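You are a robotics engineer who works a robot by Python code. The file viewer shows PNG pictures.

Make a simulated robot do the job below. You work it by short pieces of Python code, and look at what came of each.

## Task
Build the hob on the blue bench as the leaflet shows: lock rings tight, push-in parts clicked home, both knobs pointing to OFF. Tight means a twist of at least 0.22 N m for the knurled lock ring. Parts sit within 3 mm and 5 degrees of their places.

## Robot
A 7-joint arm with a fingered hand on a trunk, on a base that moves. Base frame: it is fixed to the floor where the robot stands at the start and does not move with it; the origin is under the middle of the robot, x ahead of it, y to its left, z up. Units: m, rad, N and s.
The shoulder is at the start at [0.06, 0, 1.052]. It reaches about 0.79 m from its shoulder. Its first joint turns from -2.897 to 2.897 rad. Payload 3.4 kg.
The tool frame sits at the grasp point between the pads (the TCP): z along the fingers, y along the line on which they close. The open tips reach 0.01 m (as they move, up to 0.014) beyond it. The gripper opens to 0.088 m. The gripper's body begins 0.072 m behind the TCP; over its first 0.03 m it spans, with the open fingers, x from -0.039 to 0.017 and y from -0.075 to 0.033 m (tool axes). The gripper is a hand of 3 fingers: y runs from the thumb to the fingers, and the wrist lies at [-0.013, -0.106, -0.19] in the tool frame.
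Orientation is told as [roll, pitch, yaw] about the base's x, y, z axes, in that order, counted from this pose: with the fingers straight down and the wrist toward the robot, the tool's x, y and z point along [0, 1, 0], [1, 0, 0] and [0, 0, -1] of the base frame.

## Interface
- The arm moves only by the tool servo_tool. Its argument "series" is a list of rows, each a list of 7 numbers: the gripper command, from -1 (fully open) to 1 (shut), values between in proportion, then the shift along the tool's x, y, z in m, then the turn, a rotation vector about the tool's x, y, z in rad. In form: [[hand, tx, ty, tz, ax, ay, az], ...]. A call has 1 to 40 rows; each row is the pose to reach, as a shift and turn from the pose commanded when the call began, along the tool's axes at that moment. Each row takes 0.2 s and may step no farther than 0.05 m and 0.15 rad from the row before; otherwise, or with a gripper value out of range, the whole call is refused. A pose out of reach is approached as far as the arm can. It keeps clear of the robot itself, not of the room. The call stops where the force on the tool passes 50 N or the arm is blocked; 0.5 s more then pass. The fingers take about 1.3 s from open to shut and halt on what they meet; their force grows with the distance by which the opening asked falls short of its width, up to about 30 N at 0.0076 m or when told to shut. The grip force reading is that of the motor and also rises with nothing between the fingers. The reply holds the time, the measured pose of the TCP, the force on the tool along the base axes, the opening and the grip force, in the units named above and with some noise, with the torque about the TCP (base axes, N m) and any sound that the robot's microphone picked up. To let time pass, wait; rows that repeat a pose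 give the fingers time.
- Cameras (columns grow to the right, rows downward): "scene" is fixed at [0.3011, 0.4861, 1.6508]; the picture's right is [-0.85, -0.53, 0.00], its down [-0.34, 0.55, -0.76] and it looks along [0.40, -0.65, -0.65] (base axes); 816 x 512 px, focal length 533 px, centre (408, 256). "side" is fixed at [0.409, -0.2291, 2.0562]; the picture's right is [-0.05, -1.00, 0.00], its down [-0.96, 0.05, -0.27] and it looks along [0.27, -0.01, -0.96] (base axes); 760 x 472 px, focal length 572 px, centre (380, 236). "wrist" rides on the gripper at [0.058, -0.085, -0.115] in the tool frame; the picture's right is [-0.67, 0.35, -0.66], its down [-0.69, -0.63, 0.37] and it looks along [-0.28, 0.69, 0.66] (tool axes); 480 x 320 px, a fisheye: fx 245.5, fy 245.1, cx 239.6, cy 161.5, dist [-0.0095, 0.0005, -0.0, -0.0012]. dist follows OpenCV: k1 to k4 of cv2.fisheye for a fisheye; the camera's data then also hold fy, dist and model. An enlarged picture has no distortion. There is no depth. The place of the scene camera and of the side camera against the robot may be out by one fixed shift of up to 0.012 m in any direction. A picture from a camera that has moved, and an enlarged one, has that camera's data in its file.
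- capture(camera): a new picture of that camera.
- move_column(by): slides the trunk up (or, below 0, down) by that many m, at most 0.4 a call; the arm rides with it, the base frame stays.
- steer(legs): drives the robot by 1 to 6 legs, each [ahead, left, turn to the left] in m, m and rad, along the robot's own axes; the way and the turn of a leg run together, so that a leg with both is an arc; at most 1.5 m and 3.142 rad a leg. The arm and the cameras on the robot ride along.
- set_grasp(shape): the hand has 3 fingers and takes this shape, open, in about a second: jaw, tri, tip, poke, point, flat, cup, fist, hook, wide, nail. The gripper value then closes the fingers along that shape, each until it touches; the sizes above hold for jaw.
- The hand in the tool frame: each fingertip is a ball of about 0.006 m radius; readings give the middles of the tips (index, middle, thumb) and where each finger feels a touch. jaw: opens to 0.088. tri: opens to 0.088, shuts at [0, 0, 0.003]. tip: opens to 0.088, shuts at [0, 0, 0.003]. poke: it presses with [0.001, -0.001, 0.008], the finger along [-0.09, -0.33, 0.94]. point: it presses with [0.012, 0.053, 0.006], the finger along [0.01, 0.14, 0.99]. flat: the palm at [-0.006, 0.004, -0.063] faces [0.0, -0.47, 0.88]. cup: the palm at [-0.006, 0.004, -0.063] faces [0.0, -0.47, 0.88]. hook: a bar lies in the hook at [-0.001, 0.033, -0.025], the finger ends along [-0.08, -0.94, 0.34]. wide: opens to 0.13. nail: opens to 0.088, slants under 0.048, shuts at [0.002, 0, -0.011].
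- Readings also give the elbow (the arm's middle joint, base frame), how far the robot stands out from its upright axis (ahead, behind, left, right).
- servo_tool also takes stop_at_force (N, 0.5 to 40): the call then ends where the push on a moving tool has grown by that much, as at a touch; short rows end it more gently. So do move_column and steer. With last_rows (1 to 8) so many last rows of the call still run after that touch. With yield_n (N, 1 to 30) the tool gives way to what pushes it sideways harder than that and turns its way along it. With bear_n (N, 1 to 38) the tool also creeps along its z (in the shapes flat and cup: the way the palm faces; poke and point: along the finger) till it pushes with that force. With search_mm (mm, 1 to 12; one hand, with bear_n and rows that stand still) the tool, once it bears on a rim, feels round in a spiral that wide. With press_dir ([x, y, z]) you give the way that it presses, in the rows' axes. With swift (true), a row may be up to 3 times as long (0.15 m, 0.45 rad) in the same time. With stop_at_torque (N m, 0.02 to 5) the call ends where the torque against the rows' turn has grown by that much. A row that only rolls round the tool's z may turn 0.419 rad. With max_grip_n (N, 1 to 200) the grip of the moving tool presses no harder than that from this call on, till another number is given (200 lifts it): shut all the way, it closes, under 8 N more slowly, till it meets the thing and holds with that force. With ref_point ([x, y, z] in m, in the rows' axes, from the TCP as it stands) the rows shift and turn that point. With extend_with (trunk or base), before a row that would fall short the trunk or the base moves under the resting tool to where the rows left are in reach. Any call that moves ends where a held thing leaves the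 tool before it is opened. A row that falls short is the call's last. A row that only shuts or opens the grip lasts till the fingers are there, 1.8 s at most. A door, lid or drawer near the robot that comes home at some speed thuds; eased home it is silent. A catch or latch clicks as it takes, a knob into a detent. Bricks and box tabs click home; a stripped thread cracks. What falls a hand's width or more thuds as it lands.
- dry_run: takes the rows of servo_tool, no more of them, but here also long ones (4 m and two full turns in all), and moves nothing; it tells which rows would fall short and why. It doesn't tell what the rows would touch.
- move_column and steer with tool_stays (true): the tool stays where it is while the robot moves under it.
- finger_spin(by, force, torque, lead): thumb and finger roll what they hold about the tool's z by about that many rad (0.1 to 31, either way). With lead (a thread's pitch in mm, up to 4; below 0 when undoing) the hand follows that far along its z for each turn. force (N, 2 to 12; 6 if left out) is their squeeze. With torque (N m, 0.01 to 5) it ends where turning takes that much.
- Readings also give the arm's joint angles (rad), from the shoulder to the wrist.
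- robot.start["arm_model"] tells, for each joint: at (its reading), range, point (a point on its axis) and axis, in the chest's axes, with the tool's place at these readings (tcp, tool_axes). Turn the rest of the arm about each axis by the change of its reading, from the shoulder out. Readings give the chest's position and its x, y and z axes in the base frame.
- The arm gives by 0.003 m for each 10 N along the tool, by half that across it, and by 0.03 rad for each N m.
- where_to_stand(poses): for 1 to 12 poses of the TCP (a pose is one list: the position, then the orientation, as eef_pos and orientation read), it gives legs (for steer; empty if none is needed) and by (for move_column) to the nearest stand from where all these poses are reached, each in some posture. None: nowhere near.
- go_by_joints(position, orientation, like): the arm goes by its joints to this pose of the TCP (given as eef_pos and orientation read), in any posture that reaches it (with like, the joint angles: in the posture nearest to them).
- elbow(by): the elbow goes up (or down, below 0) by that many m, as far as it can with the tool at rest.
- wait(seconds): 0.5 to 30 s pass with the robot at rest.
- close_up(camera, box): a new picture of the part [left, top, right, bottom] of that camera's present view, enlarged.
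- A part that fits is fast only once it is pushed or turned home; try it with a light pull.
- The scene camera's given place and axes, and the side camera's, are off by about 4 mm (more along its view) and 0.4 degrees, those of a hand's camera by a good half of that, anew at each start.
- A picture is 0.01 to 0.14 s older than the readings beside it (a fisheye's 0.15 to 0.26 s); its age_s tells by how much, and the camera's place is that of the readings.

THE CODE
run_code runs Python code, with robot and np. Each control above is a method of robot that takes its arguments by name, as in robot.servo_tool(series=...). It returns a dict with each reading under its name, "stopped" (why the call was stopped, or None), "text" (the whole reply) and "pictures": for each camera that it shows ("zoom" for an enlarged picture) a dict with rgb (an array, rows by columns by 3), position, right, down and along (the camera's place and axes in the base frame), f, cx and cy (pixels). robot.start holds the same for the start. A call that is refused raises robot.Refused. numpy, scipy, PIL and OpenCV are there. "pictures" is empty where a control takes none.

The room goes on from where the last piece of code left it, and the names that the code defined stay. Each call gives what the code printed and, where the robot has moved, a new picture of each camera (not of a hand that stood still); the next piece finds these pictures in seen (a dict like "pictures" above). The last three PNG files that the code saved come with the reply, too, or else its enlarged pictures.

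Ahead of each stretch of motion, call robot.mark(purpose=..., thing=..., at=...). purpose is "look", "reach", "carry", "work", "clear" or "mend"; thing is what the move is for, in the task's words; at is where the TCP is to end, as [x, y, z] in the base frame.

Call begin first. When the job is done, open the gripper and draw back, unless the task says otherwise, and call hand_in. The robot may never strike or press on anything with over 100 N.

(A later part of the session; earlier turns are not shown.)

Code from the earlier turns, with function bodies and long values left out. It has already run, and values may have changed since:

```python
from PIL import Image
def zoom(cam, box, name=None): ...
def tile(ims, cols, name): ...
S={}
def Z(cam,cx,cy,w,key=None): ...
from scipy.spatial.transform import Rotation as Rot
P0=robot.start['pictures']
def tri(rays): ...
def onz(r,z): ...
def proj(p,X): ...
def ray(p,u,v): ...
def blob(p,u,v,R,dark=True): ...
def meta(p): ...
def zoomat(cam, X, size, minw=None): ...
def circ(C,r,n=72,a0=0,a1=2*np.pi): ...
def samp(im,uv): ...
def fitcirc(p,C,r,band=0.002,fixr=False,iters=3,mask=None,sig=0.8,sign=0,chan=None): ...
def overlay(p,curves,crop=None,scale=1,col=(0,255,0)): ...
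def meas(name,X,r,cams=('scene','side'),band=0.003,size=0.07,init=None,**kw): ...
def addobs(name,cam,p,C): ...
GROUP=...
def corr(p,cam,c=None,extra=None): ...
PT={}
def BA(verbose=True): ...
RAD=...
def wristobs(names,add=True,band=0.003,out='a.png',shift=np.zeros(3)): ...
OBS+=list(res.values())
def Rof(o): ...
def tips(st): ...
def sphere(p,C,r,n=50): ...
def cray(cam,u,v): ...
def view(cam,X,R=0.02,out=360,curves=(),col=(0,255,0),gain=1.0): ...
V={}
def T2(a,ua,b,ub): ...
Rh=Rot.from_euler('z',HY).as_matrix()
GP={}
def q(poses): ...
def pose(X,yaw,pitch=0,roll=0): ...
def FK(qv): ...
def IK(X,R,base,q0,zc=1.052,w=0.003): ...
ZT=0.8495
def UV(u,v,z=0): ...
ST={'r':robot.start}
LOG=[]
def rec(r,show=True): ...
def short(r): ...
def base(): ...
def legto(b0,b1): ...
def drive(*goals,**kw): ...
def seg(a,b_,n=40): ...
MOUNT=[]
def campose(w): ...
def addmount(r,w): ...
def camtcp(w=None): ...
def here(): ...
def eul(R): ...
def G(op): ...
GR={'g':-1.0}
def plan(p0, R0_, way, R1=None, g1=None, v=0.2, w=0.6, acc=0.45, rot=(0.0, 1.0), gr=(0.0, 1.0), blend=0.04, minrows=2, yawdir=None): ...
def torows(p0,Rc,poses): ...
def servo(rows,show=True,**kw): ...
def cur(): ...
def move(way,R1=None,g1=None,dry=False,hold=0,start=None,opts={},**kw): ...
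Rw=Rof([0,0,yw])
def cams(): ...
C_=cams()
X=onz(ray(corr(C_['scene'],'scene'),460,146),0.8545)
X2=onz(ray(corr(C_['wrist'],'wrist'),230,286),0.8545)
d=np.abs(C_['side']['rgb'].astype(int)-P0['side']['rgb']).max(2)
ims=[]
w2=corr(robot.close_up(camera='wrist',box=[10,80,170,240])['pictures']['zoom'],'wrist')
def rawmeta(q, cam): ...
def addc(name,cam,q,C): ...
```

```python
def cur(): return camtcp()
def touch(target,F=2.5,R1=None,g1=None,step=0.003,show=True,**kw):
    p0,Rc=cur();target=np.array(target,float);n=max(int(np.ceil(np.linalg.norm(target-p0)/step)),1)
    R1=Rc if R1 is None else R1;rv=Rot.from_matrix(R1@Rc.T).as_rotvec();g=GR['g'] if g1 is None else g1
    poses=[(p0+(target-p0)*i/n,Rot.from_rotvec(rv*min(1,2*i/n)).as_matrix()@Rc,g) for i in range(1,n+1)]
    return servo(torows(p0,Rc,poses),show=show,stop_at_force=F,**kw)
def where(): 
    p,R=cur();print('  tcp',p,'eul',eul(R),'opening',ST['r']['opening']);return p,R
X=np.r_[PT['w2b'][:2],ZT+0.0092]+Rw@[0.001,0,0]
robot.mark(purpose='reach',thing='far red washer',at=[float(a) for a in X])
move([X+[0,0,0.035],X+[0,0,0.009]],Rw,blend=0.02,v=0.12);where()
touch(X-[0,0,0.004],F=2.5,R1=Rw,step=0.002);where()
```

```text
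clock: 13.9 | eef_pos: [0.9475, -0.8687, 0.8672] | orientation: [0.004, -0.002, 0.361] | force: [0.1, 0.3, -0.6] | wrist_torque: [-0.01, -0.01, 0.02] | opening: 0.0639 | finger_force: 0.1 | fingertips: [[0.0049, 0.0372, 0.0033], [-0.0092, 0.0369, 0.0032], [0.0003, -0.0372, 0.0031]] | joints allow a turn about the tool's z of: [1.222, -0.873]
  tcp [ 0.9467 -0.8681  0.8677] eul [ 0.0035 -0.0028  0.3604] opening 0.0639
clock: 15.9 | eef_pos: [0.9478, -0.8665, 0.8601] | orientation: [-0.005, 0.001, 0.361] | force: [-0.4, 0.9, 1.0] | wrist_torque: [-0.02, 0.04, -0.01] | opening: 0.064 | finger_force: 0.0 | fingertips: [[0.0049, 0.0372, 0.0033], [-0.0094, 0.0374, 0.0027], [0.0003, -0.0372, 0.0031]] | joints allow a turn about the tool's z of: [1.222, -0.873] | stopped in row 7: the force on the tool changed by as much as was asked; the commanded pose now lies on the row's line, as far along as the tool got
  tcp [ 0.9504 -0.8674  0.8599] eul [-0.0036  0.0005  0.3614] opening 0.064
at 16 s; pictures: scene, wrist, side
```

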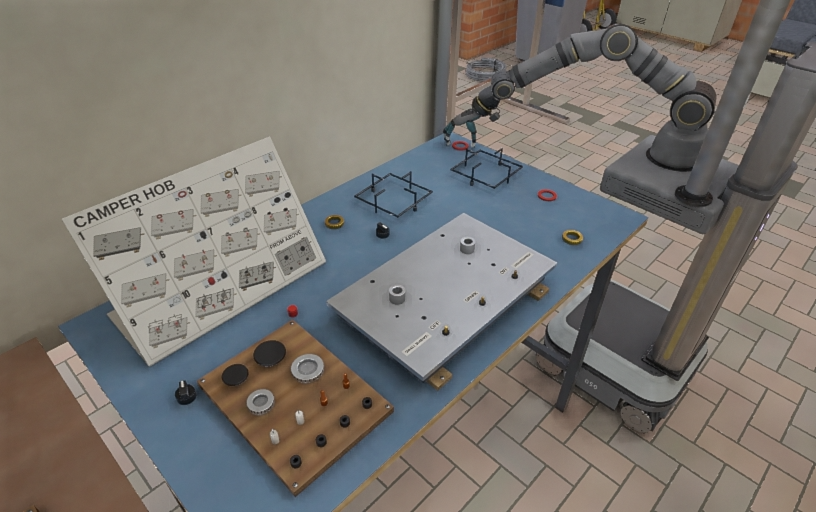

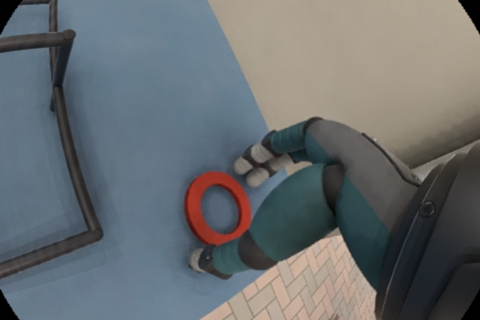

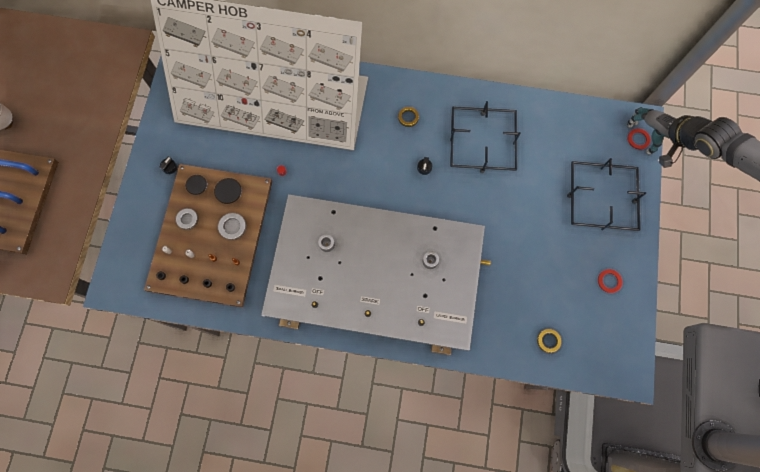

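```python
res=wristobs(['w2b'],band=0.004)
for m in MOUNT: print(m[0]*1e3,Rot.from_matrix(m[1]@MOUNT[0][1].T).as_rotvec()*1e3)
r=ST['r'];ims=[]
for cam in ('scene','side'):
    p=view(cam,r['eef_pos'],0.06,600);ims.append(overlay(p,[sphere(p,c,0.006,100) for c in tips(r)]+[circ(PT['w2b'],0.0253,200)]))
tile(ims,2,'b.png')
```

```text
w2b [0.45 0.18 0.  ] 26.99 0.29
[  58.199   -86.2029 -114.3029] [0. 0. 0.]
[  57.5423  -85.4826 -114.957 ] [ 1.4019 -4.1742 -0.1494]
[  59.1564  -85.2542 -113.7879] [-2.4519 -3.5898  0.7274]
[  59.5952  -86.4712 -114.8357] [-1.4837 -3.2594  0.953 ]
[  56.1809  -83.3327 -114.2991] [-1.2134 -0.9714 -0.1007]
at 16 s; pictures: a.png, b.png
```

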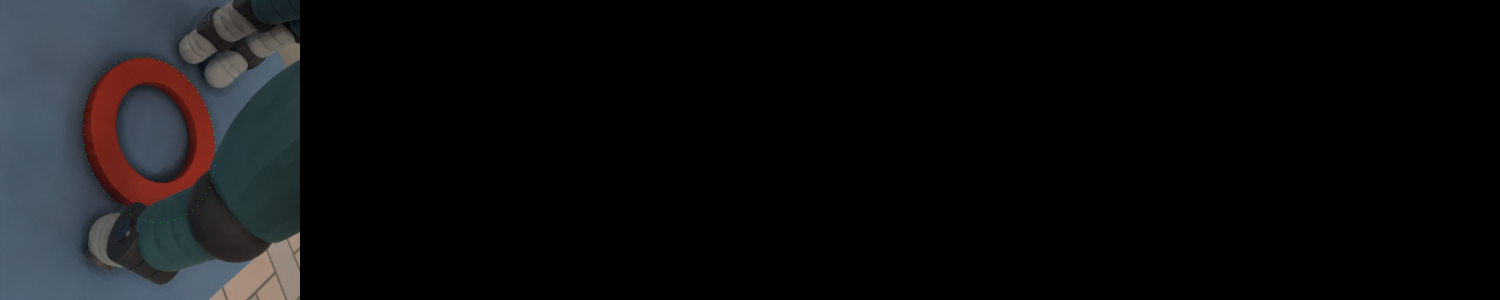

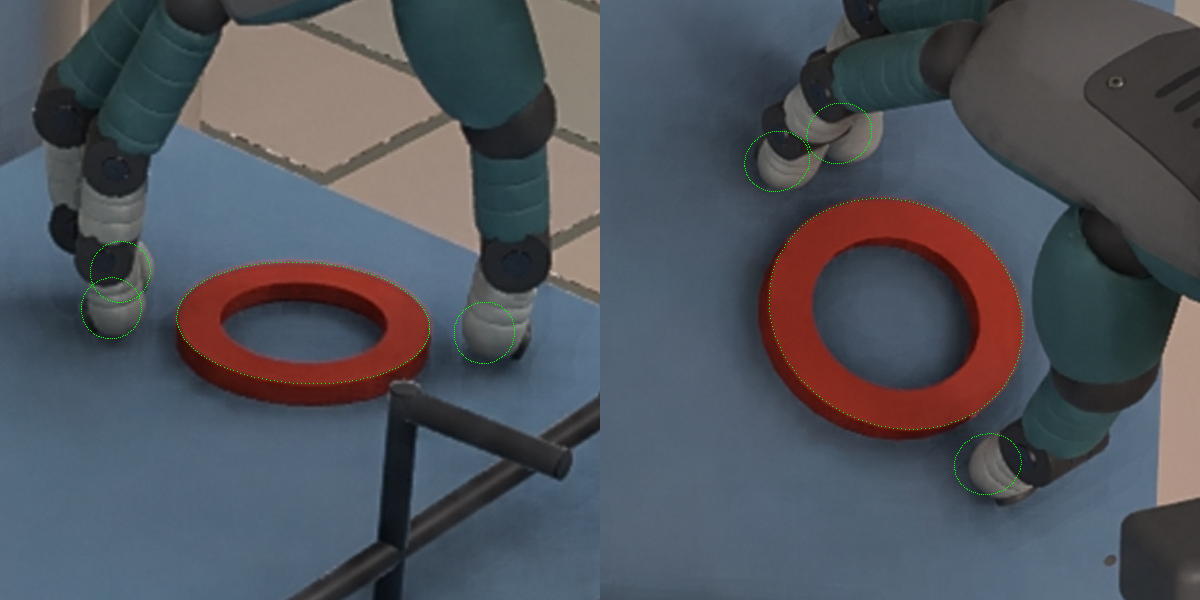

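```python
p=view('wrist',PT['w2b'],0.035,600)
Ci,ri,ei=fitcirc(p,PT['w2b'],0.0167,band=0.0025,iters=4,sig=1.2,fixr=True);Co,ro,eo=fitcirc(p,Ci,0.0254,band=0.001,iters=3,sig=1.2);print((Ci-PT['w2b'])*1e3,ei,(Co-PT['w2b'])*1e3,ro,eo)
im0=overlay(p,[circ(Ci,ri,200),circ(Co,ro,200)])
r=servo([[G(0.040),0,0,0,0,0,0]]*3,max_grip_n=12,bear_n=1.5);where()
robot.mark(purpose='carry',thing='far red washer to the right burner neck',at=[float(PT['nR'][0]),float(PT['nR'][1]),0.92])
p0,Rc=cur();move([p0+[0,0,0.03]],v=0.05);where()
r=ST['r'];ims=[im0]
for cam in ('scene','side','wrist'):
    p=view(cam,r['eef_pos'],0.05,600);ims.append(p['rgb'])
tile(ims,2,'b.png')
```

```text
[2.1286 0.8374 0.    ] 0.047644616417971686 [2.1254 0.9222 0.    ] 0.025422135939943358 0.05703369178413492
clock: 17.6 | eef_pos: [0.948, -0.8665, 0.8613] | orientation: [-0.005, 0.001, 0.361] | force: [0.4, -0.6, 2.2] | mean force: [-0.12, 0.31, 2.03] | wrist_torque: [-0.02, 0.03, -0.01] | opening: 0.0417 | finger_force: 5.4 | fingertips: [[0.0049, 0.0284, 0.0034], [-0.0091, 0.026, 0.0028], [-0.0002, -0.0282, 0.0031]] | touch: [[0.0052, 0.0246, 0.0062], [-0.0083, 0.0231, 0.0068], [-0.0004, -0.0253, 0.0065]] | joints allow a turn about the tool's z of: [1.222, -0.873]
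  tcp [ 0.9475 -0.8661  0.8618] eul [-0.0063  0.0033  0.3597] opening 0.0417
clock: 18.6 | eef_pos: [0.9478, -0.8655, 0.8717] | orientation: [-0.005, 0.001, 0.361] | force: [-0.1, -0.2, 0.2] | wrist_torque: [0.0, -0.01, 0.0] | opening: 0.0401 | finger_force: 0.0 | fingertips: [[0.0038, 0.026, 0.0029], [-0.0091, 0.026, 0.0028], [-0.0001, -0.0275, 0.0017]] | joints allow a turn about the tool's z of: [1.222, -0.873] | stopped in row 4: the held thing left the tool; the commanded pose is now the measured one
  tcp [ 0.9475 -0.8665  0.8724] eul [-0.0038  0.0021  0.36  ] opening 0.0401
at 19 s; pictures: scene, wrist, side, b.png
```

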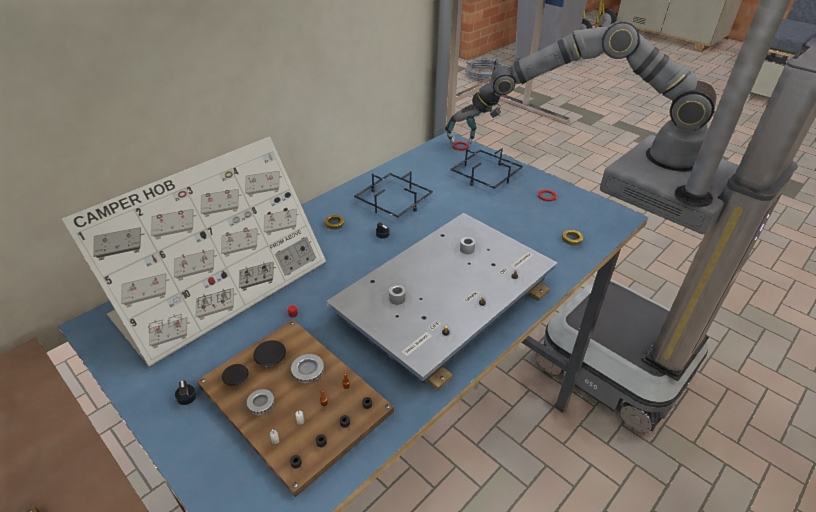

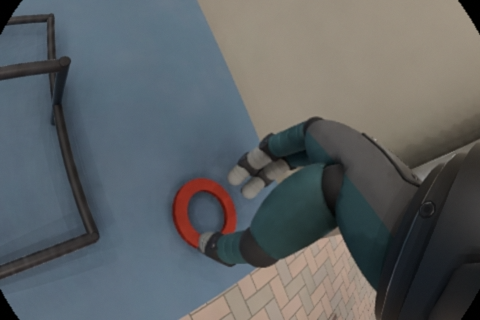

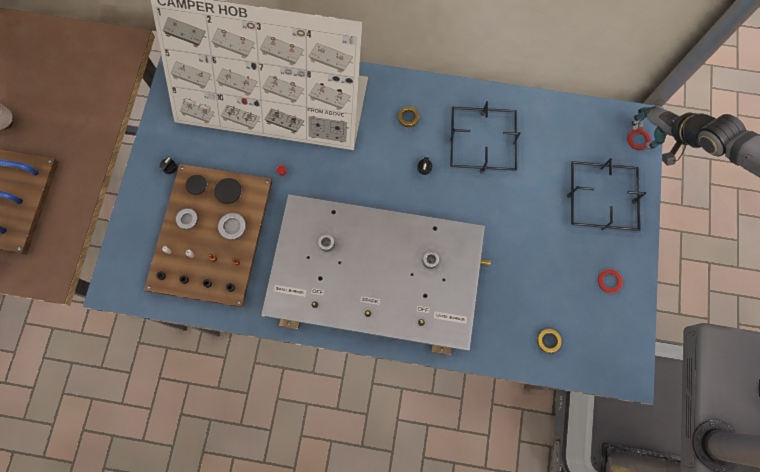

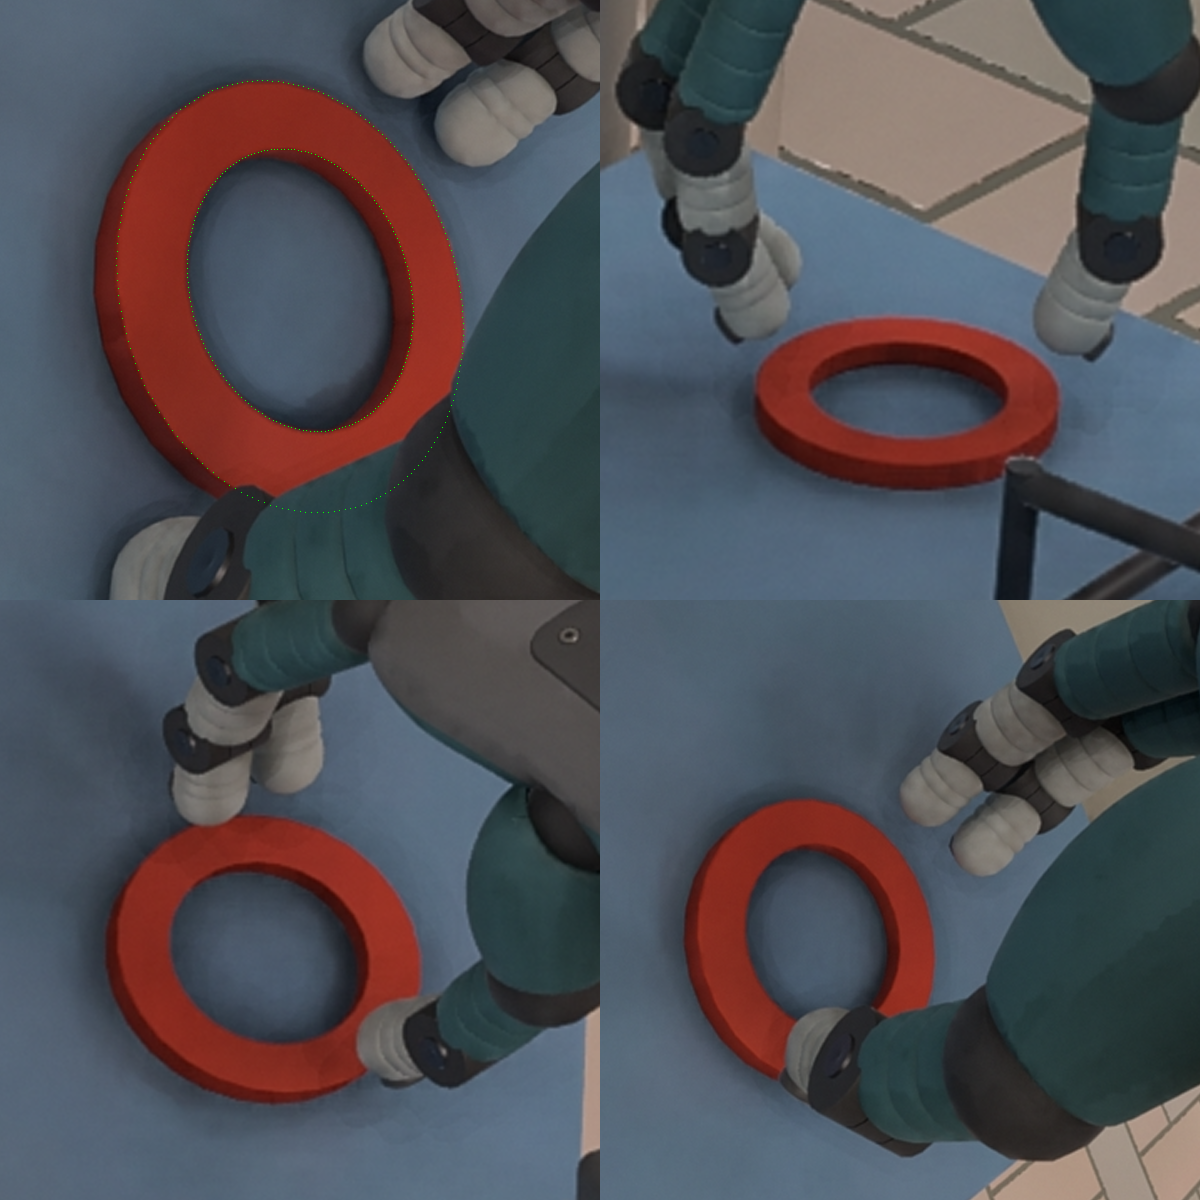

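```python
def cur():
    a,Ra=here();b,Rb_=camtcp();return 0.6*a+0.4*b,Rot.from_matrix([Ra,Rb_]).mean().as_matrix()
def locate(name,X0,rin,rout,cams_=('scene','side'),band=0.0025,show='a.png'):
    ims=[];out=[]
    for cam in cams_:
        p=view(cam,X0,rout*1.5,480)
        Ci,ri,ei=fitcirc(p,X0,rin,band=band,iters=4,sig=1.2,fixr=True);out.append(Ci);print(name,cam,Ci,round(ei,2));ims.append(overlay(p,[circ(Ci,rin,100),circ(Ci,rout,100)]))
    tile(ims,3,show);return np.mean(out,0)
Wc=locate('w2',PT['w2b'],0.0167,0.0254)
robot.mark(purpose='mend',thing='far red washer',at=[float(Wc[0]),float(Wc[1]),0.859])
r=rec(robot.set_grasp(shape='tip'));GR['g']=-1
X=np.r_[Wc[:2],ZT+0.0092]
move([X+[0,0,0.008]],Rw,G(0.060),minrows=3,hold=1);where()
r=ST['r'];ims=[]
for cam in ('scene','side','wrist'):
    p=view(cam,r['eef_pos'],0.05,600);ims.append(overlay(p,[sphere(p,c,0.006,100) for c in tips(r)]))
tile(ims,3,'b.png')
```

```text
w2 scene [ 0.9461 -0.8677  0.8545] 0.1
w2 side [ 0.9462 -0.8677  0.8545] 0.05
clock: 19.5 | eef_pos: [0.9481, -0.8656, 0.8729] | orientation: [-0.005, 0.001, 0.361] | force: [-0.8, 0.5, 1.1] | wrist_torque: [-0.01, -0.01, -0.02] | opening: 0.0775 | finger_force: 0.0 | fingertips: [[-0.0002, 0.0483, 0.0021], [-0.0077, -0.0017, -0.0368], [0.0002, -0.0492, 0.0022]]
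clock: 21.0 | eef_pos: [0.947, -0.8685, 0.8664] | orientation: [-0.005, 0.001, 0.361] | force: [0.0, -0.9, 0.6] | wrist_torque: [0.0, 0.01, 0.02] | opening: 0.0629 | finger_force: 0.0 | fingertips: [[0.0, 0.0359, 0.0041], [-0.0075, -0.0028, -0.0391], [-0.0009, -0.0361, 0.0025]] | joints allow a turn about the tool's z of: [1.222, -0.873]
  tcp [ 0.9468 -0.8683  0.8662] eul [-0.0046  0.0016  0.3613] opening 0.0629
at 21 s; pictures: scene, wrist, side, a.png, b.png
```

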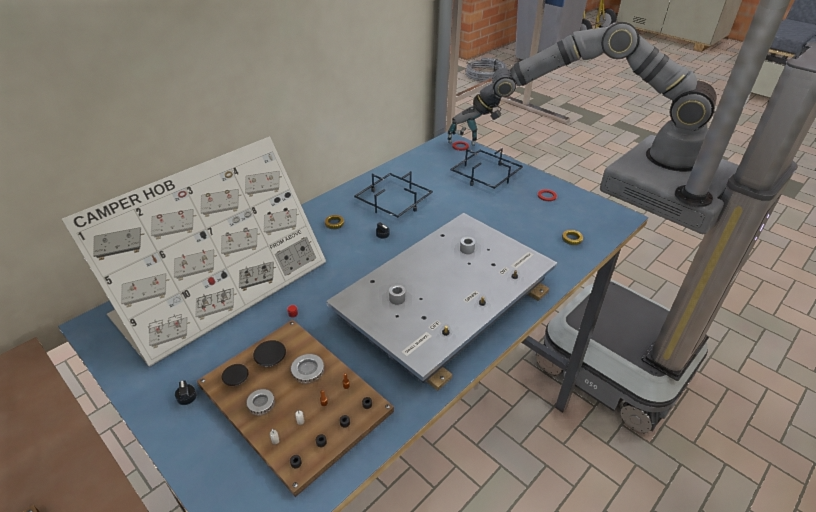

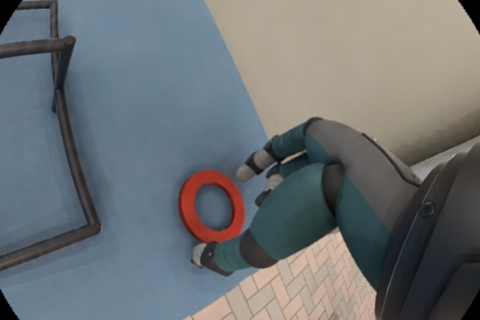

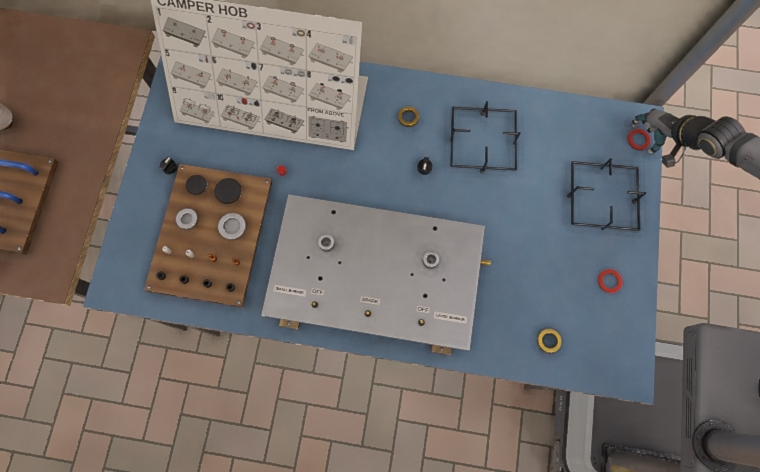

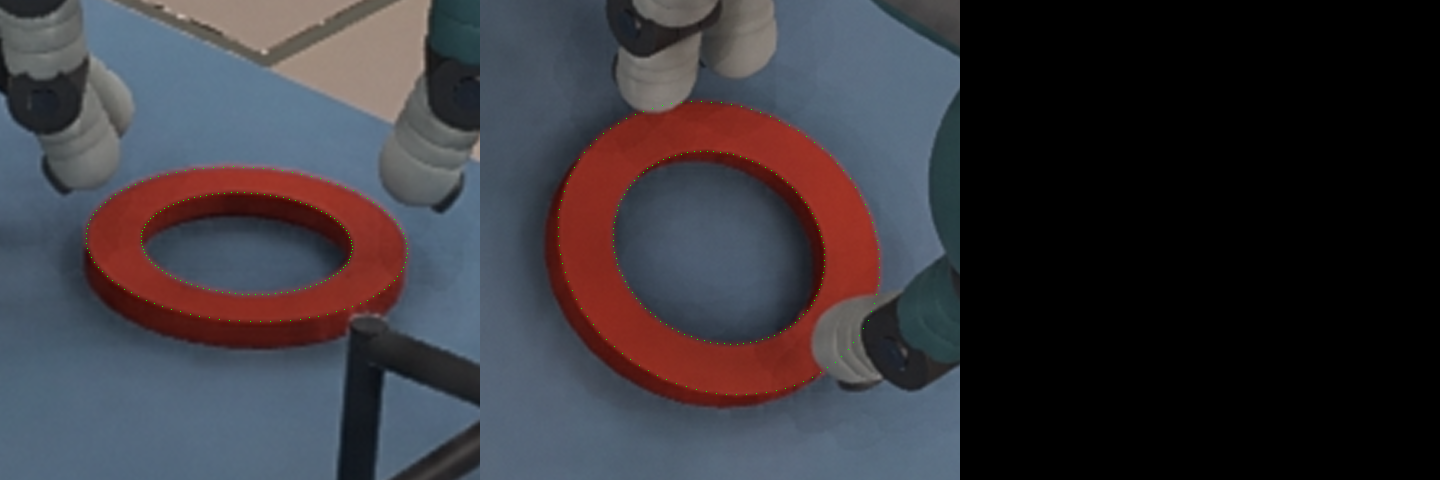

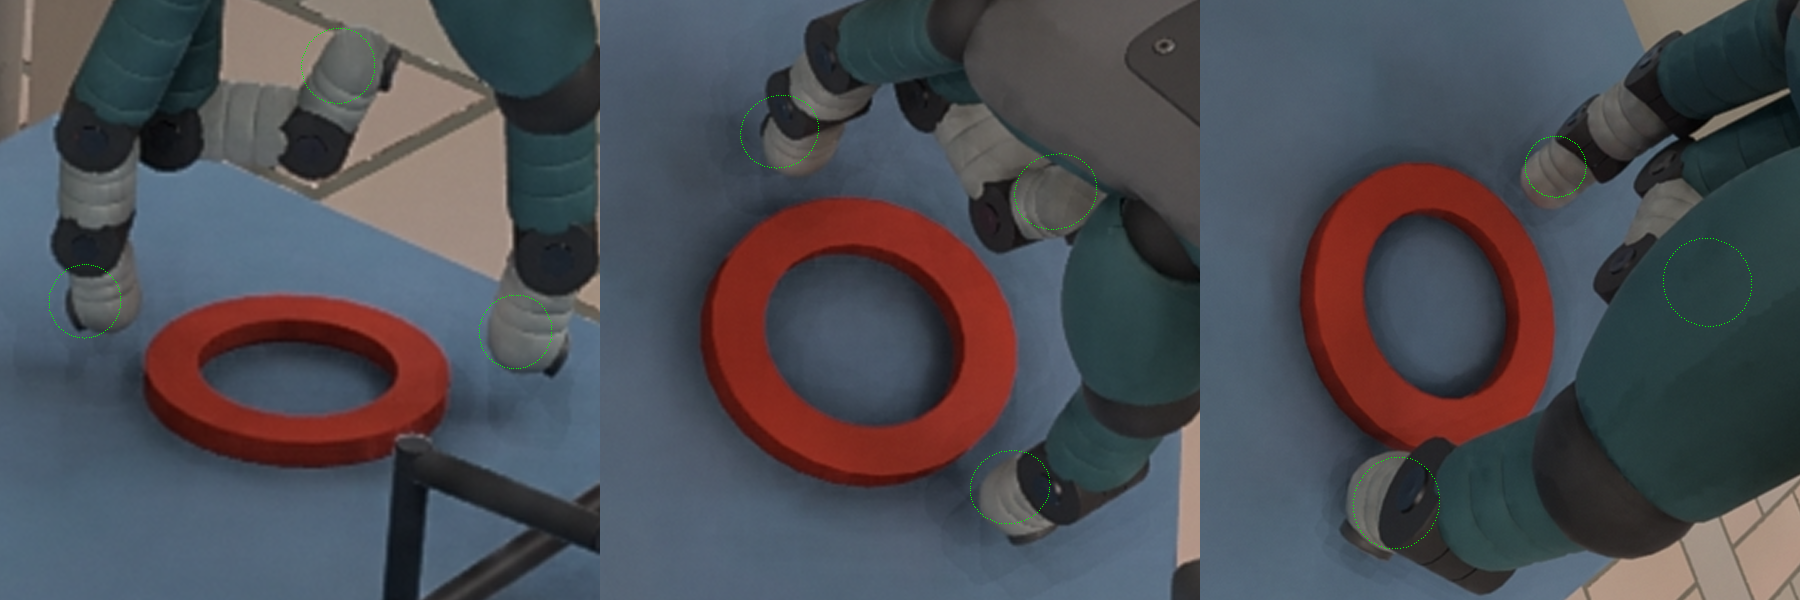

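```python
p0,Rc=cur()
touch([Wc[0]+0.0003,Wc[1],0.853],F=3.5,step=0.002);where()
r=servo([[1,0,0,0,0,0,0]]*2,max_grip_n=5,bear_n=4);where()
r=ST['r'];ims=[]
for cam in ('scene','side','wrist'):
    p=view(cam,r['eef_pos'],0.05,600);ims.append(overlay(p,[sphere(p,c,0.006,100) for c in tips(r)]))
tile(ims,3,'b.png')
```

```text
clock: 22.8 | eef_pos: [0.9455, -0.8692, 0.8616] | orientation: [-0.006, -0.003, 0.359] | force: [-1.5, 1.3, 4.0] | wrist_torque: [0.0, 0.01, 0.01] | opening: 0.0437 | finger_force: 4.9 | fingertips: [[-0.0008, 0.0252, 0.0042], [-0.0066, -0.0028, -0.0426], [0.0006, -0.0281, 0.0031]] | touch: [[-0.0001, 0.0244, 0.0063], -, [0.0003, -0.0266, 0.0062]] | joints allow a turn about the tool's z of: [1.222, -0.873] | stopped in row 7: the force on the tool changed by as much as was asked; the commanded pose now lies on the row's line, as far along as the tool got
  tcp [ 0.9459 -0.8685  0.8619] eul [-0.0056 -0.004   0.3594] opening 0.0437
clock: 23.6 | eef_pos: [0.9451, -0.8681, 0.8633] | orientation: [0.001, -0.004, 0.359] | force: [0.8, -0.8, 3.5] | mean force: [0.26, -0.11, 5.56] | wrist_torque: [-0.05, 0.05, 0.02] | opening: 0.0361 | finger_force: 5.0 | fingertips: [[0.0005, 0.0228, 0.0027], [-0.0074, -0.0012, -0.047], [-0.0002, -0.0235, 0.0011]] | touch: [[-0.0004, 0.0234, 0.0083], -, [-0.0015, -0.0244, 0.0085]] | joints allow a turn about the tool's z of: [1.222, -0.873]
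  tcp [ 0.9453 -0.8679  0.8634] eul [ 0.0018 -0.0043  0.3597] opening 0.0361
at 24 s; pictures: scene, wrist, side, b.png
```

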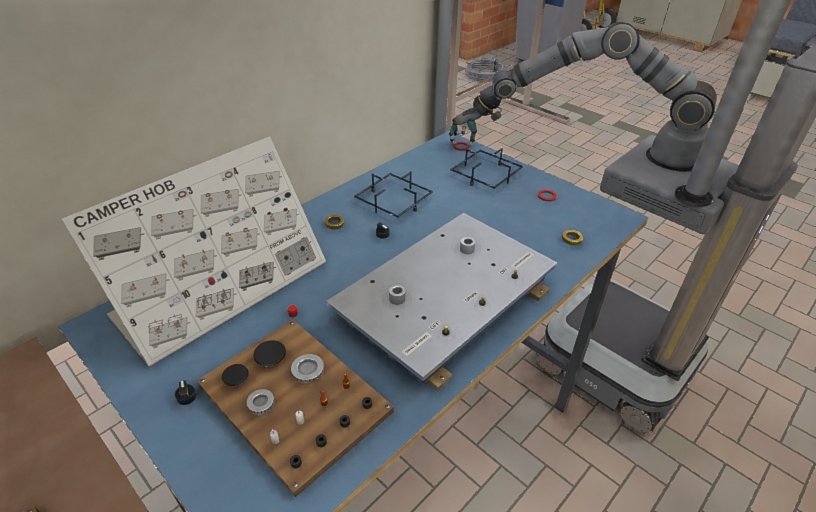

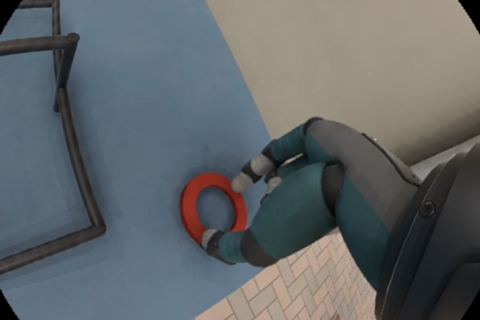

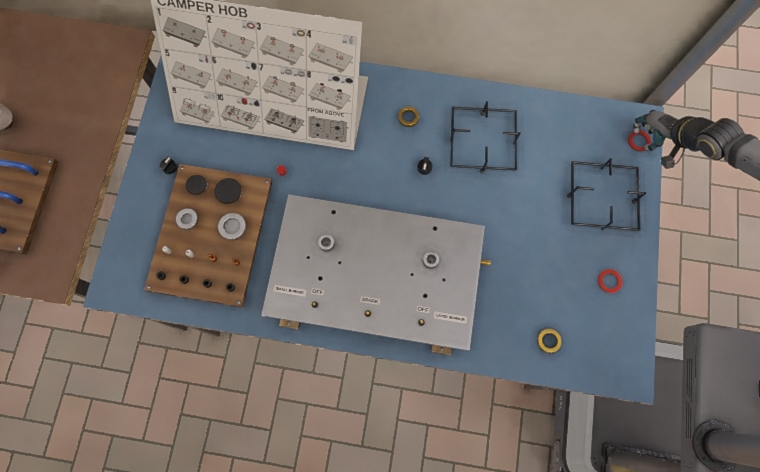

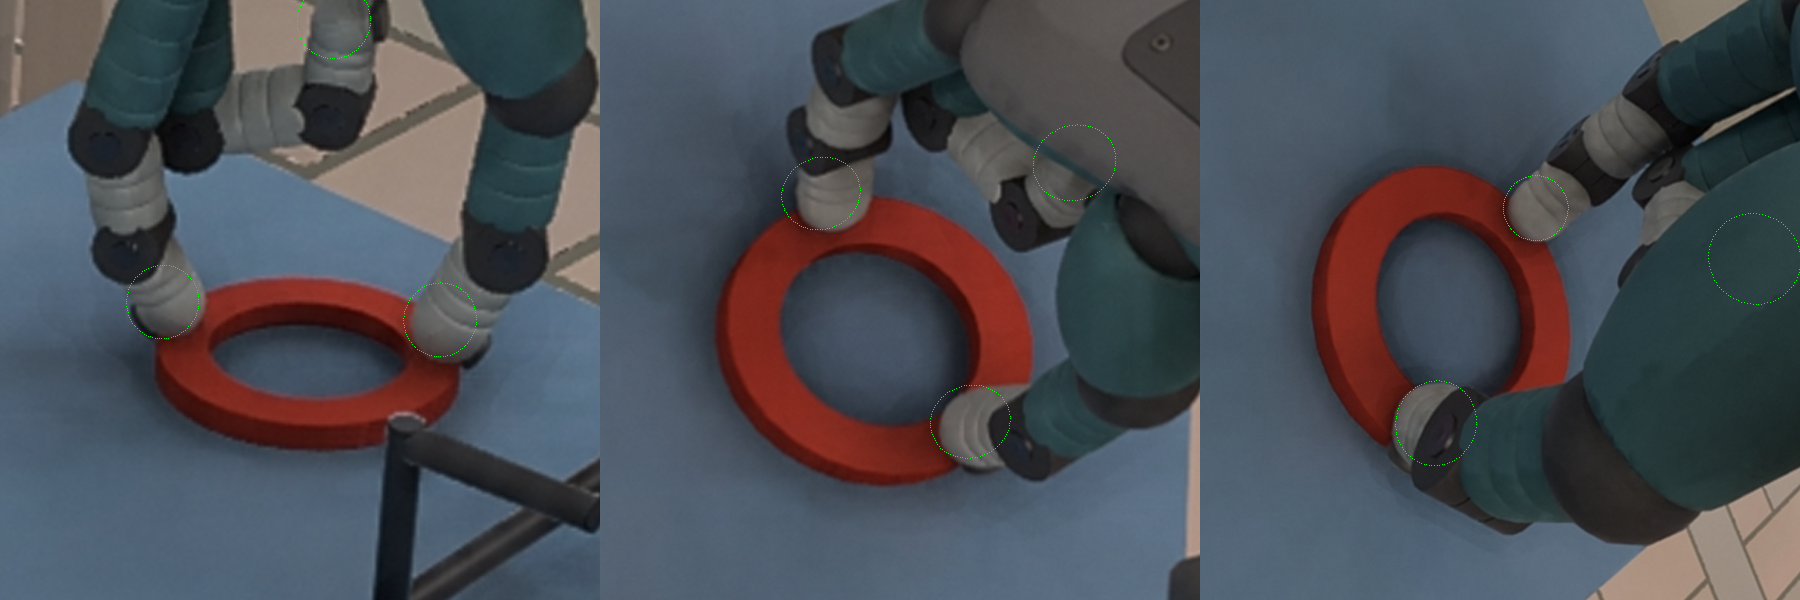

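```python
_servo0=servo
def servo(rows,show=True,**kw):
    r=_servo0(rows,show=show,**kw);LOG[-1]['rows']=rows;LOG[-1]['kw']=kw;return r
for l in LOG[-5:]: print(l['text'].replace('\n',' | '),'\n')
g=G(0.064);print(g)
r=servo([[0.0,0,0,-0.003,0,0,0],[g,0,0,-0.005,0,0,0],[g,0,0,-0.005,0,0,0],[g,0,0,-0.005,0,0,0]],max_grip_n=200);where()
```

```text
clock: 18.6 | eef_pos: [0.9478, -0.8655, 0.8717] | orientation: [-0.005, 0.001, 0.361] | force: [-0.1, -0.2, 0.2] | wrist_torque: [0.0, -0.01, 0.0] | opening: 0.0401 | finger_force: 0.0 | shape: jaw | fingertips: [[0.0038, 0.026, 0.0029], [-0.0091, 0.026, 0.0028], [-0.0001, -0.0275, 0.0017]] | joint angles: [-0.293, 0.901, 0.346, 1.241, -0.461, 0.415, 0.209] | elbow: [0.5928, -1.0329, 1.1906] | joints allow a turn about the tool's z of: [1.222, -0.873] | trunk travel left (down, up): [-0.525, 0.065] | robot x, y, heading: [0.3119, -1.0482, -0.216] | stands out: [0.639, 0.262, 0.351, 0.274] | chest position: [0.3112, -1.0475, 1.0517] | chest axes: [[0.9769, -0.2136, -0.0002], [0.2136, 0.9769, -0.0011], [0.0004, 0.001, 1.0]] | stopped in row 4: the held thing left the tool; the commanded pose is now the measured one 

clock: 19.5 | eef_pos: [0.9481, -0.8656, 0.8729] | orientation: [-0.005, 0.001, 0.361] | force: [-0.8, 0.5, 1.1] | wrist_torque: [-0.01, -0.01, -0.02] | opening: 0.0775 | finger_force: 0.0 | shape: tip | fingertips: [[-0.0002, 0.0483, 0.0021], [-0.0077, -0.0017, -0.0368], [0.0002, -0.0492, 0.0022]] | joint angles: [-0.293, 0.904, 0.347, 1.236, -0.461, 0.417, 0.209] | elbow: [0.589, -1.0302, 1.1896] | trunk travel left (down, up): [-0.525, 0.065] | robot x, y, heading: [0.3119, -1.0482, -0.216] | stands out: [0.635, 0.262, 0.35, 0.274] | chest position: [0.3111, -1.0476, 1.0517] | chest axes: [[0.9769, -0.2136, 0.0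], [0.2136, 0.9769, -0.001], [0.0002, 0.0009, 1.0]] 

clock: 21.0 | eef_pos: [0.947, -0.8685, 0.8664] | orientation: [-0.005, 0.001, 0.361] | force: [0.0, -0.9, 0.6] | wrist_torque: [0.0, 0.01, 0.02] | opening: 0.0629 | finger_force: 0.0 | shape: tip | fingertips: [[0.0, 0.0359, 0.0041], [-0.0075, -0.0028, -0.0391], [-0.0009, -0.0361, 0.0025]] | joint angles: [-0.29, 0.904, 0.34, 1.257, -0.463, 0.394, 0.211] | elbow: [0.5924, -1.0313, 1.1903] | joints allow a turn about the tool's z of: [1.222, -0.873] | trunk travel left (down, up): [-0.525, 0.065] | robot x, y, heading: [0.3119, -1.0482, -0.216] | stands out: [0.624, 0.262, 0.345, 0.274] | chest position: [0.3111, -1.0476, 1.0517] | chest axes: [[0.9769, -0.2136, 0.0], [0.2136, 0.9769, -0.001], [0.0002, 0.0009, 1.0]] 

clock: 22.8 | eef_pos: [0.9455, -0.8692, 0.8616] | orientation: [-0.006, -0.003, 0.359] | force: [-1.5, 1.3, 4.0] | wrist_torque: [0.0, 0.01, 0.01] | opening: 0.0437 | finger_force: 4.9 | shape: tip | fingertips: [[-0.0008, 0.0252, 0.0042], [-0.0066, -0.0028, -0.0426], [0.0006, -0.0281, 0.0031]] | touch: [[-0.0001, 0.0244, 0.0063], -, [0.0003, -0.0266, 0.0062]] | joint angles: [-0.298, 0.908, 0.328, 1.264, -0.466, 0.375, 0.22] | elbow: [0.5921, -1.0317, 1.1884] | joints allow a turn about the tool's z of: [1.222, -0.873] | trunk travel left (down, up): [-0.525, 0.065] | robot x, y, heading: [0.3119, -1.0482, -0.216] | stands out: [0.621, 0.262, 0.345, 0.274] | chest position: [0.3106, -1.0476, 1.0517] | chest axes: [[0.9769, -0.2136, 0.0004], [0.2136, 0.9769, -0.0008], [-0.0002, 0.0009, 1.0]] | stopped in row 7: the force on the tool changed by as much as was asked; the commanded pose now lies on the row's line, as far along as the tool got 

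clock: 23.6 | eef_pos: [0.9451, -0.8681, 0.8633] | orientation: [0.001, -0.004, 0.359] | force: [0.8, -0.8, 3.5] | mean force: [0.26, -0.11, 5.56] | wrist_torque: [-0.05, 0.05, 0.02] | opening: 0.0361 | finger_force: 5.0 | shape: tip | fingertips: [[0.0005, 0.0228, 0.0027], [-0.0074, -0.0012, -0.047], [-0.0002, -0.0235, 0.0011]] | touch: [[-0.0004, 0.0234, 0.0083], -, [-0.0015, -0.0244, 0.0085]] | joint angles: [-0.291, 0.906, 0.337, 1.265, -0.459, 0.379, 0.215] | elbow: [0.5911, -1.035, 1.1878] | joints allow a turn about the tool's z of: [1.222, -0.873] | trunk travel left (down, up): [-0.525, 0.065] | robot x, y, heading: [0.3119, -1.0482, -0.216] | stands out: [0.621, 0.262, 0.345, 0.274] | chest position: [0.3108, -1.0477, 1.0517] | chest axes: [[0.9769, -0.2137, 0.0002], [0.2137, 0.9769, -0.0008], [0.0, 0.0008, 1.0]] 

-0.4545454545454546
clock: 24.6 | eef_pos: [0.9455, -0.8677, 0.8651] | orientation: [0.001, 0.002, 0.361] | force: [0.0, 0.1, 0.6] | mean force: [0.12, -0.18, -0.18] | wrist_torque: [0.0, 0.03, 0.01] | opening: 0.0633 | finger_force: 0.0 | fingertips: [[0.0003, 0.0378, 0.0026], [-0.0075, -0.0031, -0.0402], [-0.0013, -0.039, 0.002]] | joints allow a turn about the tool's z of: [1.222, -0.873]
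  tcp [ 0.9456 -0.8681  0.8655] eul [0.0009 0.0016 0.3609] opening 0.0633
at 25 s; pictures: scene, wrist, side
```

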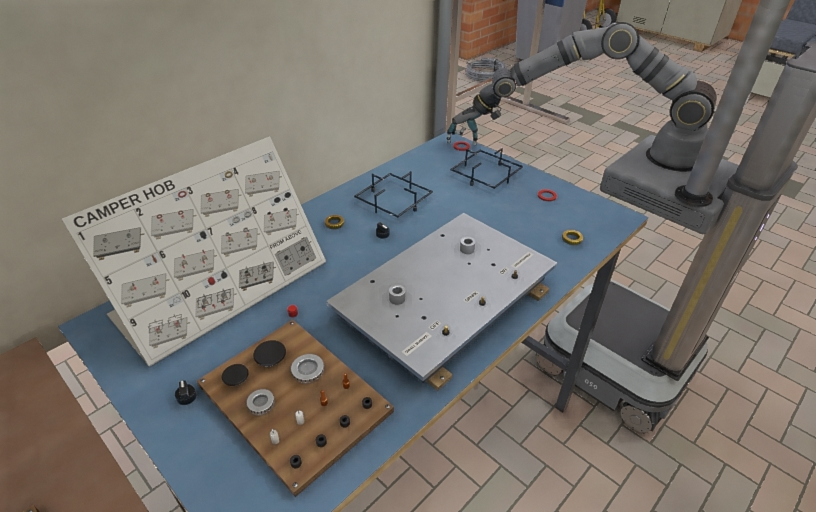

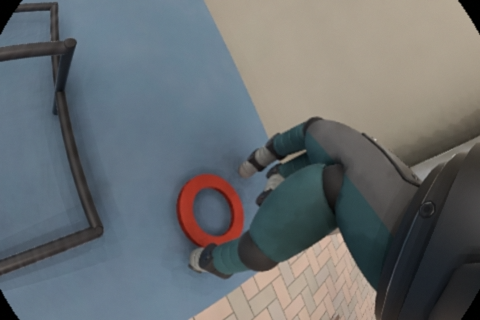

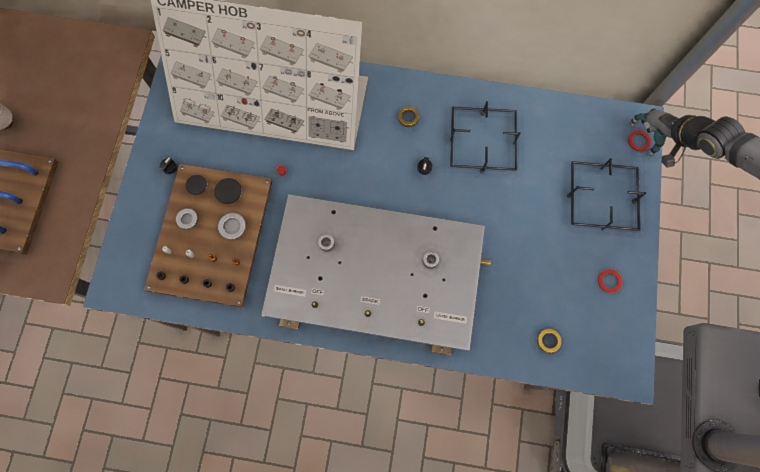

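```python
Wc=locate('w2',Wc,0.0167,0.0254)
r=rec(robot.set_grasp(shape='nail'));GR['g']=-1
g=G(0.056)
r=servo([[g,0,0,0,0,0,0]]*3);where()
def handviews(R=0.05,out=600,name='b.png',cams_=('scene','side','wrist'),X=None,curves=(),tipsov=True,gain=1.0):
    r=ST['r'];ims=[];X=r['eef_pos'] if X is None else X
    for cam in cams_:
        p=view(cam,X,R,out,gain=gain);V['hv',cam]=p;ims.append(overlay(p,([sphere(p,c,0.0055,60) for c in tips(r)] if tipsov else [])+list(curves)))
    tile(ims,len(ims),name)
handviews()
```

```text
w2 scene [ 0.9428 -0.8682  0.8545] 0.13
w2 side [ 0.9429 -0.8682  0.8545] 0.04
clock: 25.5 | eef_pos: [0.9456, -0.8677, 0.8652] | orientation: [0.001, 0.0, 0.361] | force: [0.2, -1.1, -0.1] | wrist_torque: [0.0, -0.01, 0.01] | opening: 0.0878 | finger_force: 0.0 | fingertips: [[-0.0005, 0.0483, 0.0018], [-0.0075, -0.0031, -0.0402], [-0.0005, -0.0506, 0.0007]]
clock: 27.4 | eef_pos: [0.9456, -0.8677, 0.8651] | orientation: [0.001, 0.0, 0.361] | force: [0.1, 0.2, 0.3] | mean force: [0.25, -0.01, -0.02] | wrist_torque: [0.0, 0.0, -0.02] | opening: 0.0563 | finger_force: 0.1 | fingertips: [[-0.0007, 0.0337, -0.0062], [-0.0075, -0.0029, -0.0389], [0.0003, -0.035, -0.0072]] | joints allow a turn about the tool's z of: [1.222, -0.873]
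  tcp [ 0.9457 -0.8681  0.8655] eul [0.0009 0.0005 0.3609] opening 0.0563
at 27 s; pictures: scene, wrist, side, a.png, b.png
```

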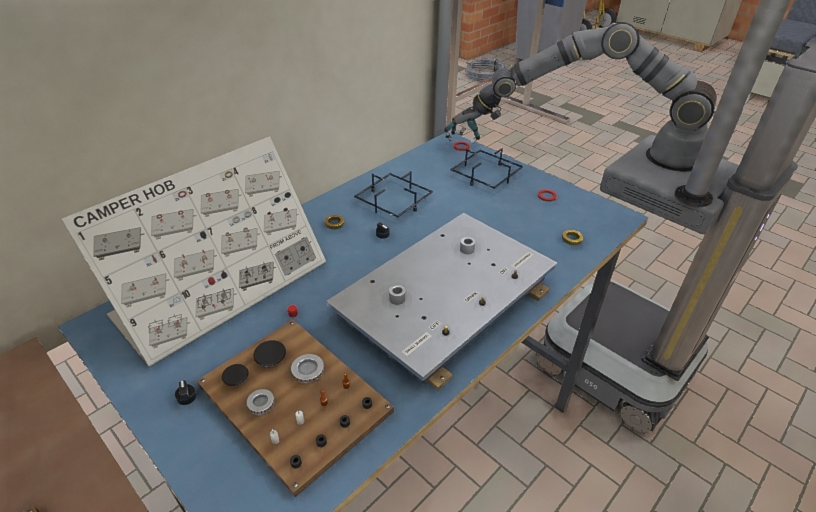

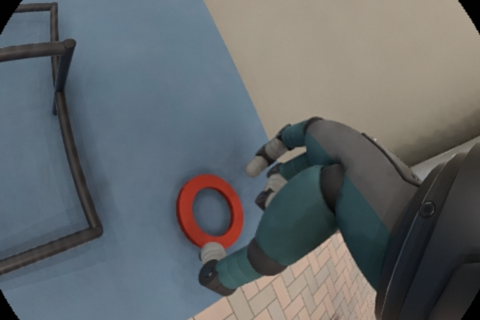

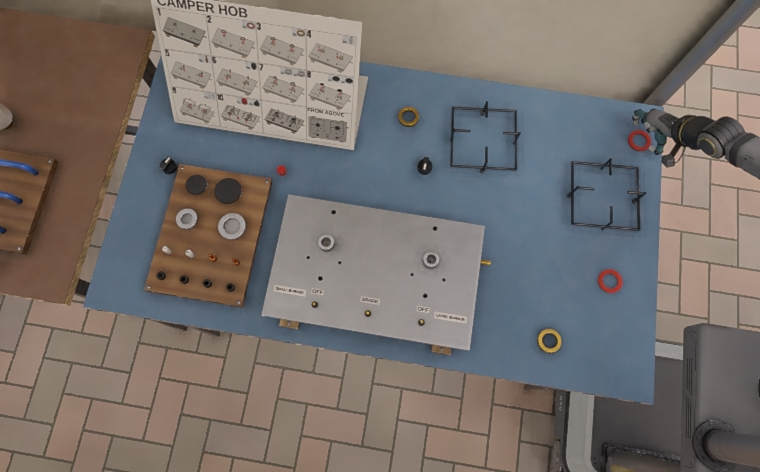

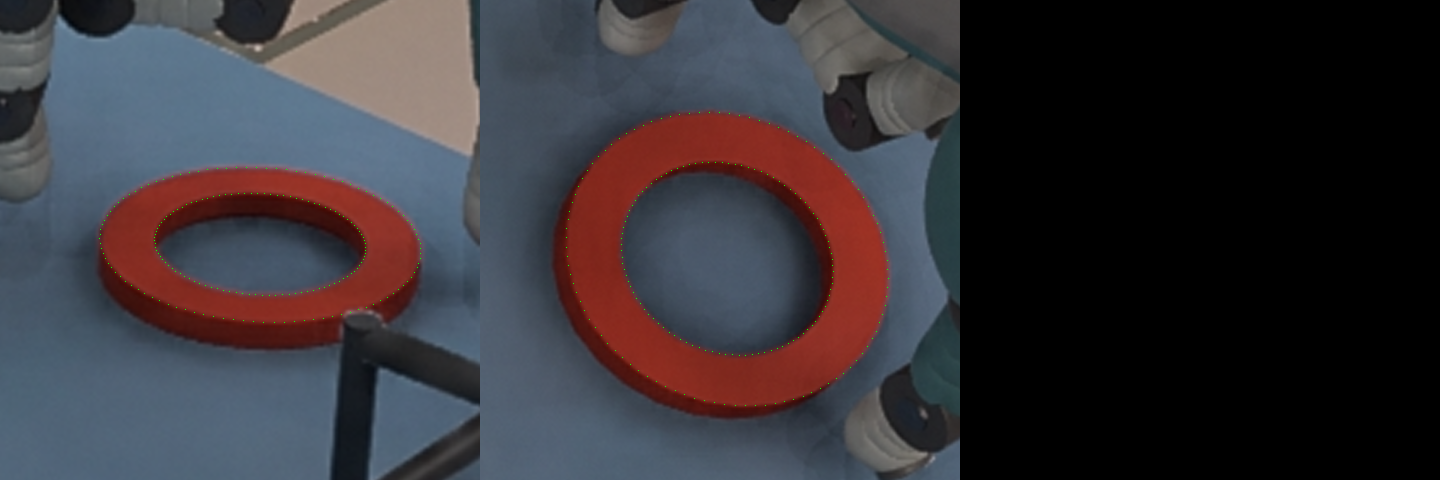

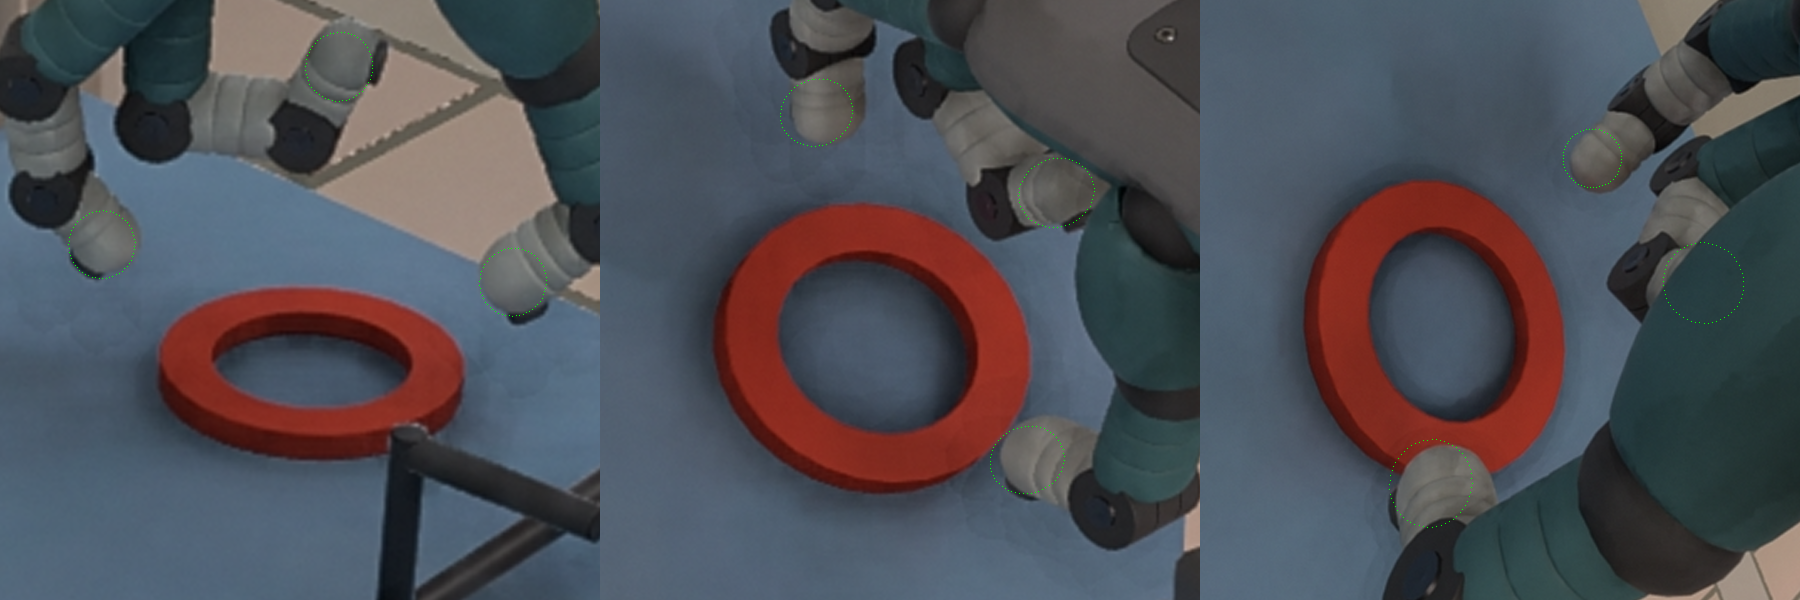

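```python
robot.mark(purpose='mend',thing='far red washer',at=[float(Wc[0]),float(Wc[1]),0.858])
r=rec(robot.set_grasp(shape='tip'));GR['g']=-1
X=np.r_[Wc[:2],0.8645]+Rw@[0.0003,0.0003,0]
p0,Rc=cur();g=G(0.059)
poses=[(p0+(X-p0)*k,Rc,g) for k in (0.3,0.7,1,1)]+[(np.r_[X[:2],z],Rc,g) for z in (0.8615,0.859,0.857,0.856,0.856,0.856)]
r=servo(torows(p0,Rc,poses));where()
handviews(R=0.045)
```

```text
clock: 28.3 | eef_pos: [0.9456, -0.8677, 0.8651] | orientation: [0.001, 0.0, 0.361] | force: [0.1, 0.6, -0.4] | wrist_torque: [-0.03, 0.0, -0.02] | opening: 0.0771 | finger_force: 0.0 | fingertips: [[0.0001, 0.049, 0.0019], [-0.0075, -0.0029, -0.0389], [0.0013, -0.0492, 0.0025]]
clock: 31.3 | eef_pos: [0.9423, -0.8679, 0.8601] | orientation: [0.003, -0.002, 0.358] | force: [1.3, -1.3, 4.1] | mean force: [0.33, -0.81, 5.31] | wrist_torque: [0.05, 0.0, -0.05] | opening: 0.0605 | finger_force: 0.0 | fingertips: [[-0.0009, 0.0345, 0.003], [-0.0087, -0.0038, -0.0399], [-0.0004, -0.0359, 0.0028]] | touch: [[0.0014, 0.0384, 0.01], -, [0.0031, -0.0402, 0.0089]] | joints allow a turn about the tool's z of: [1.222, -0.873]
  tcp [ 0.9423 -0.8677  0.8596] eul [ 0.002  -0.0029  0.3581] opening 0.0605
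at 31 s; pictures: scene, wrist, side, b.png
```

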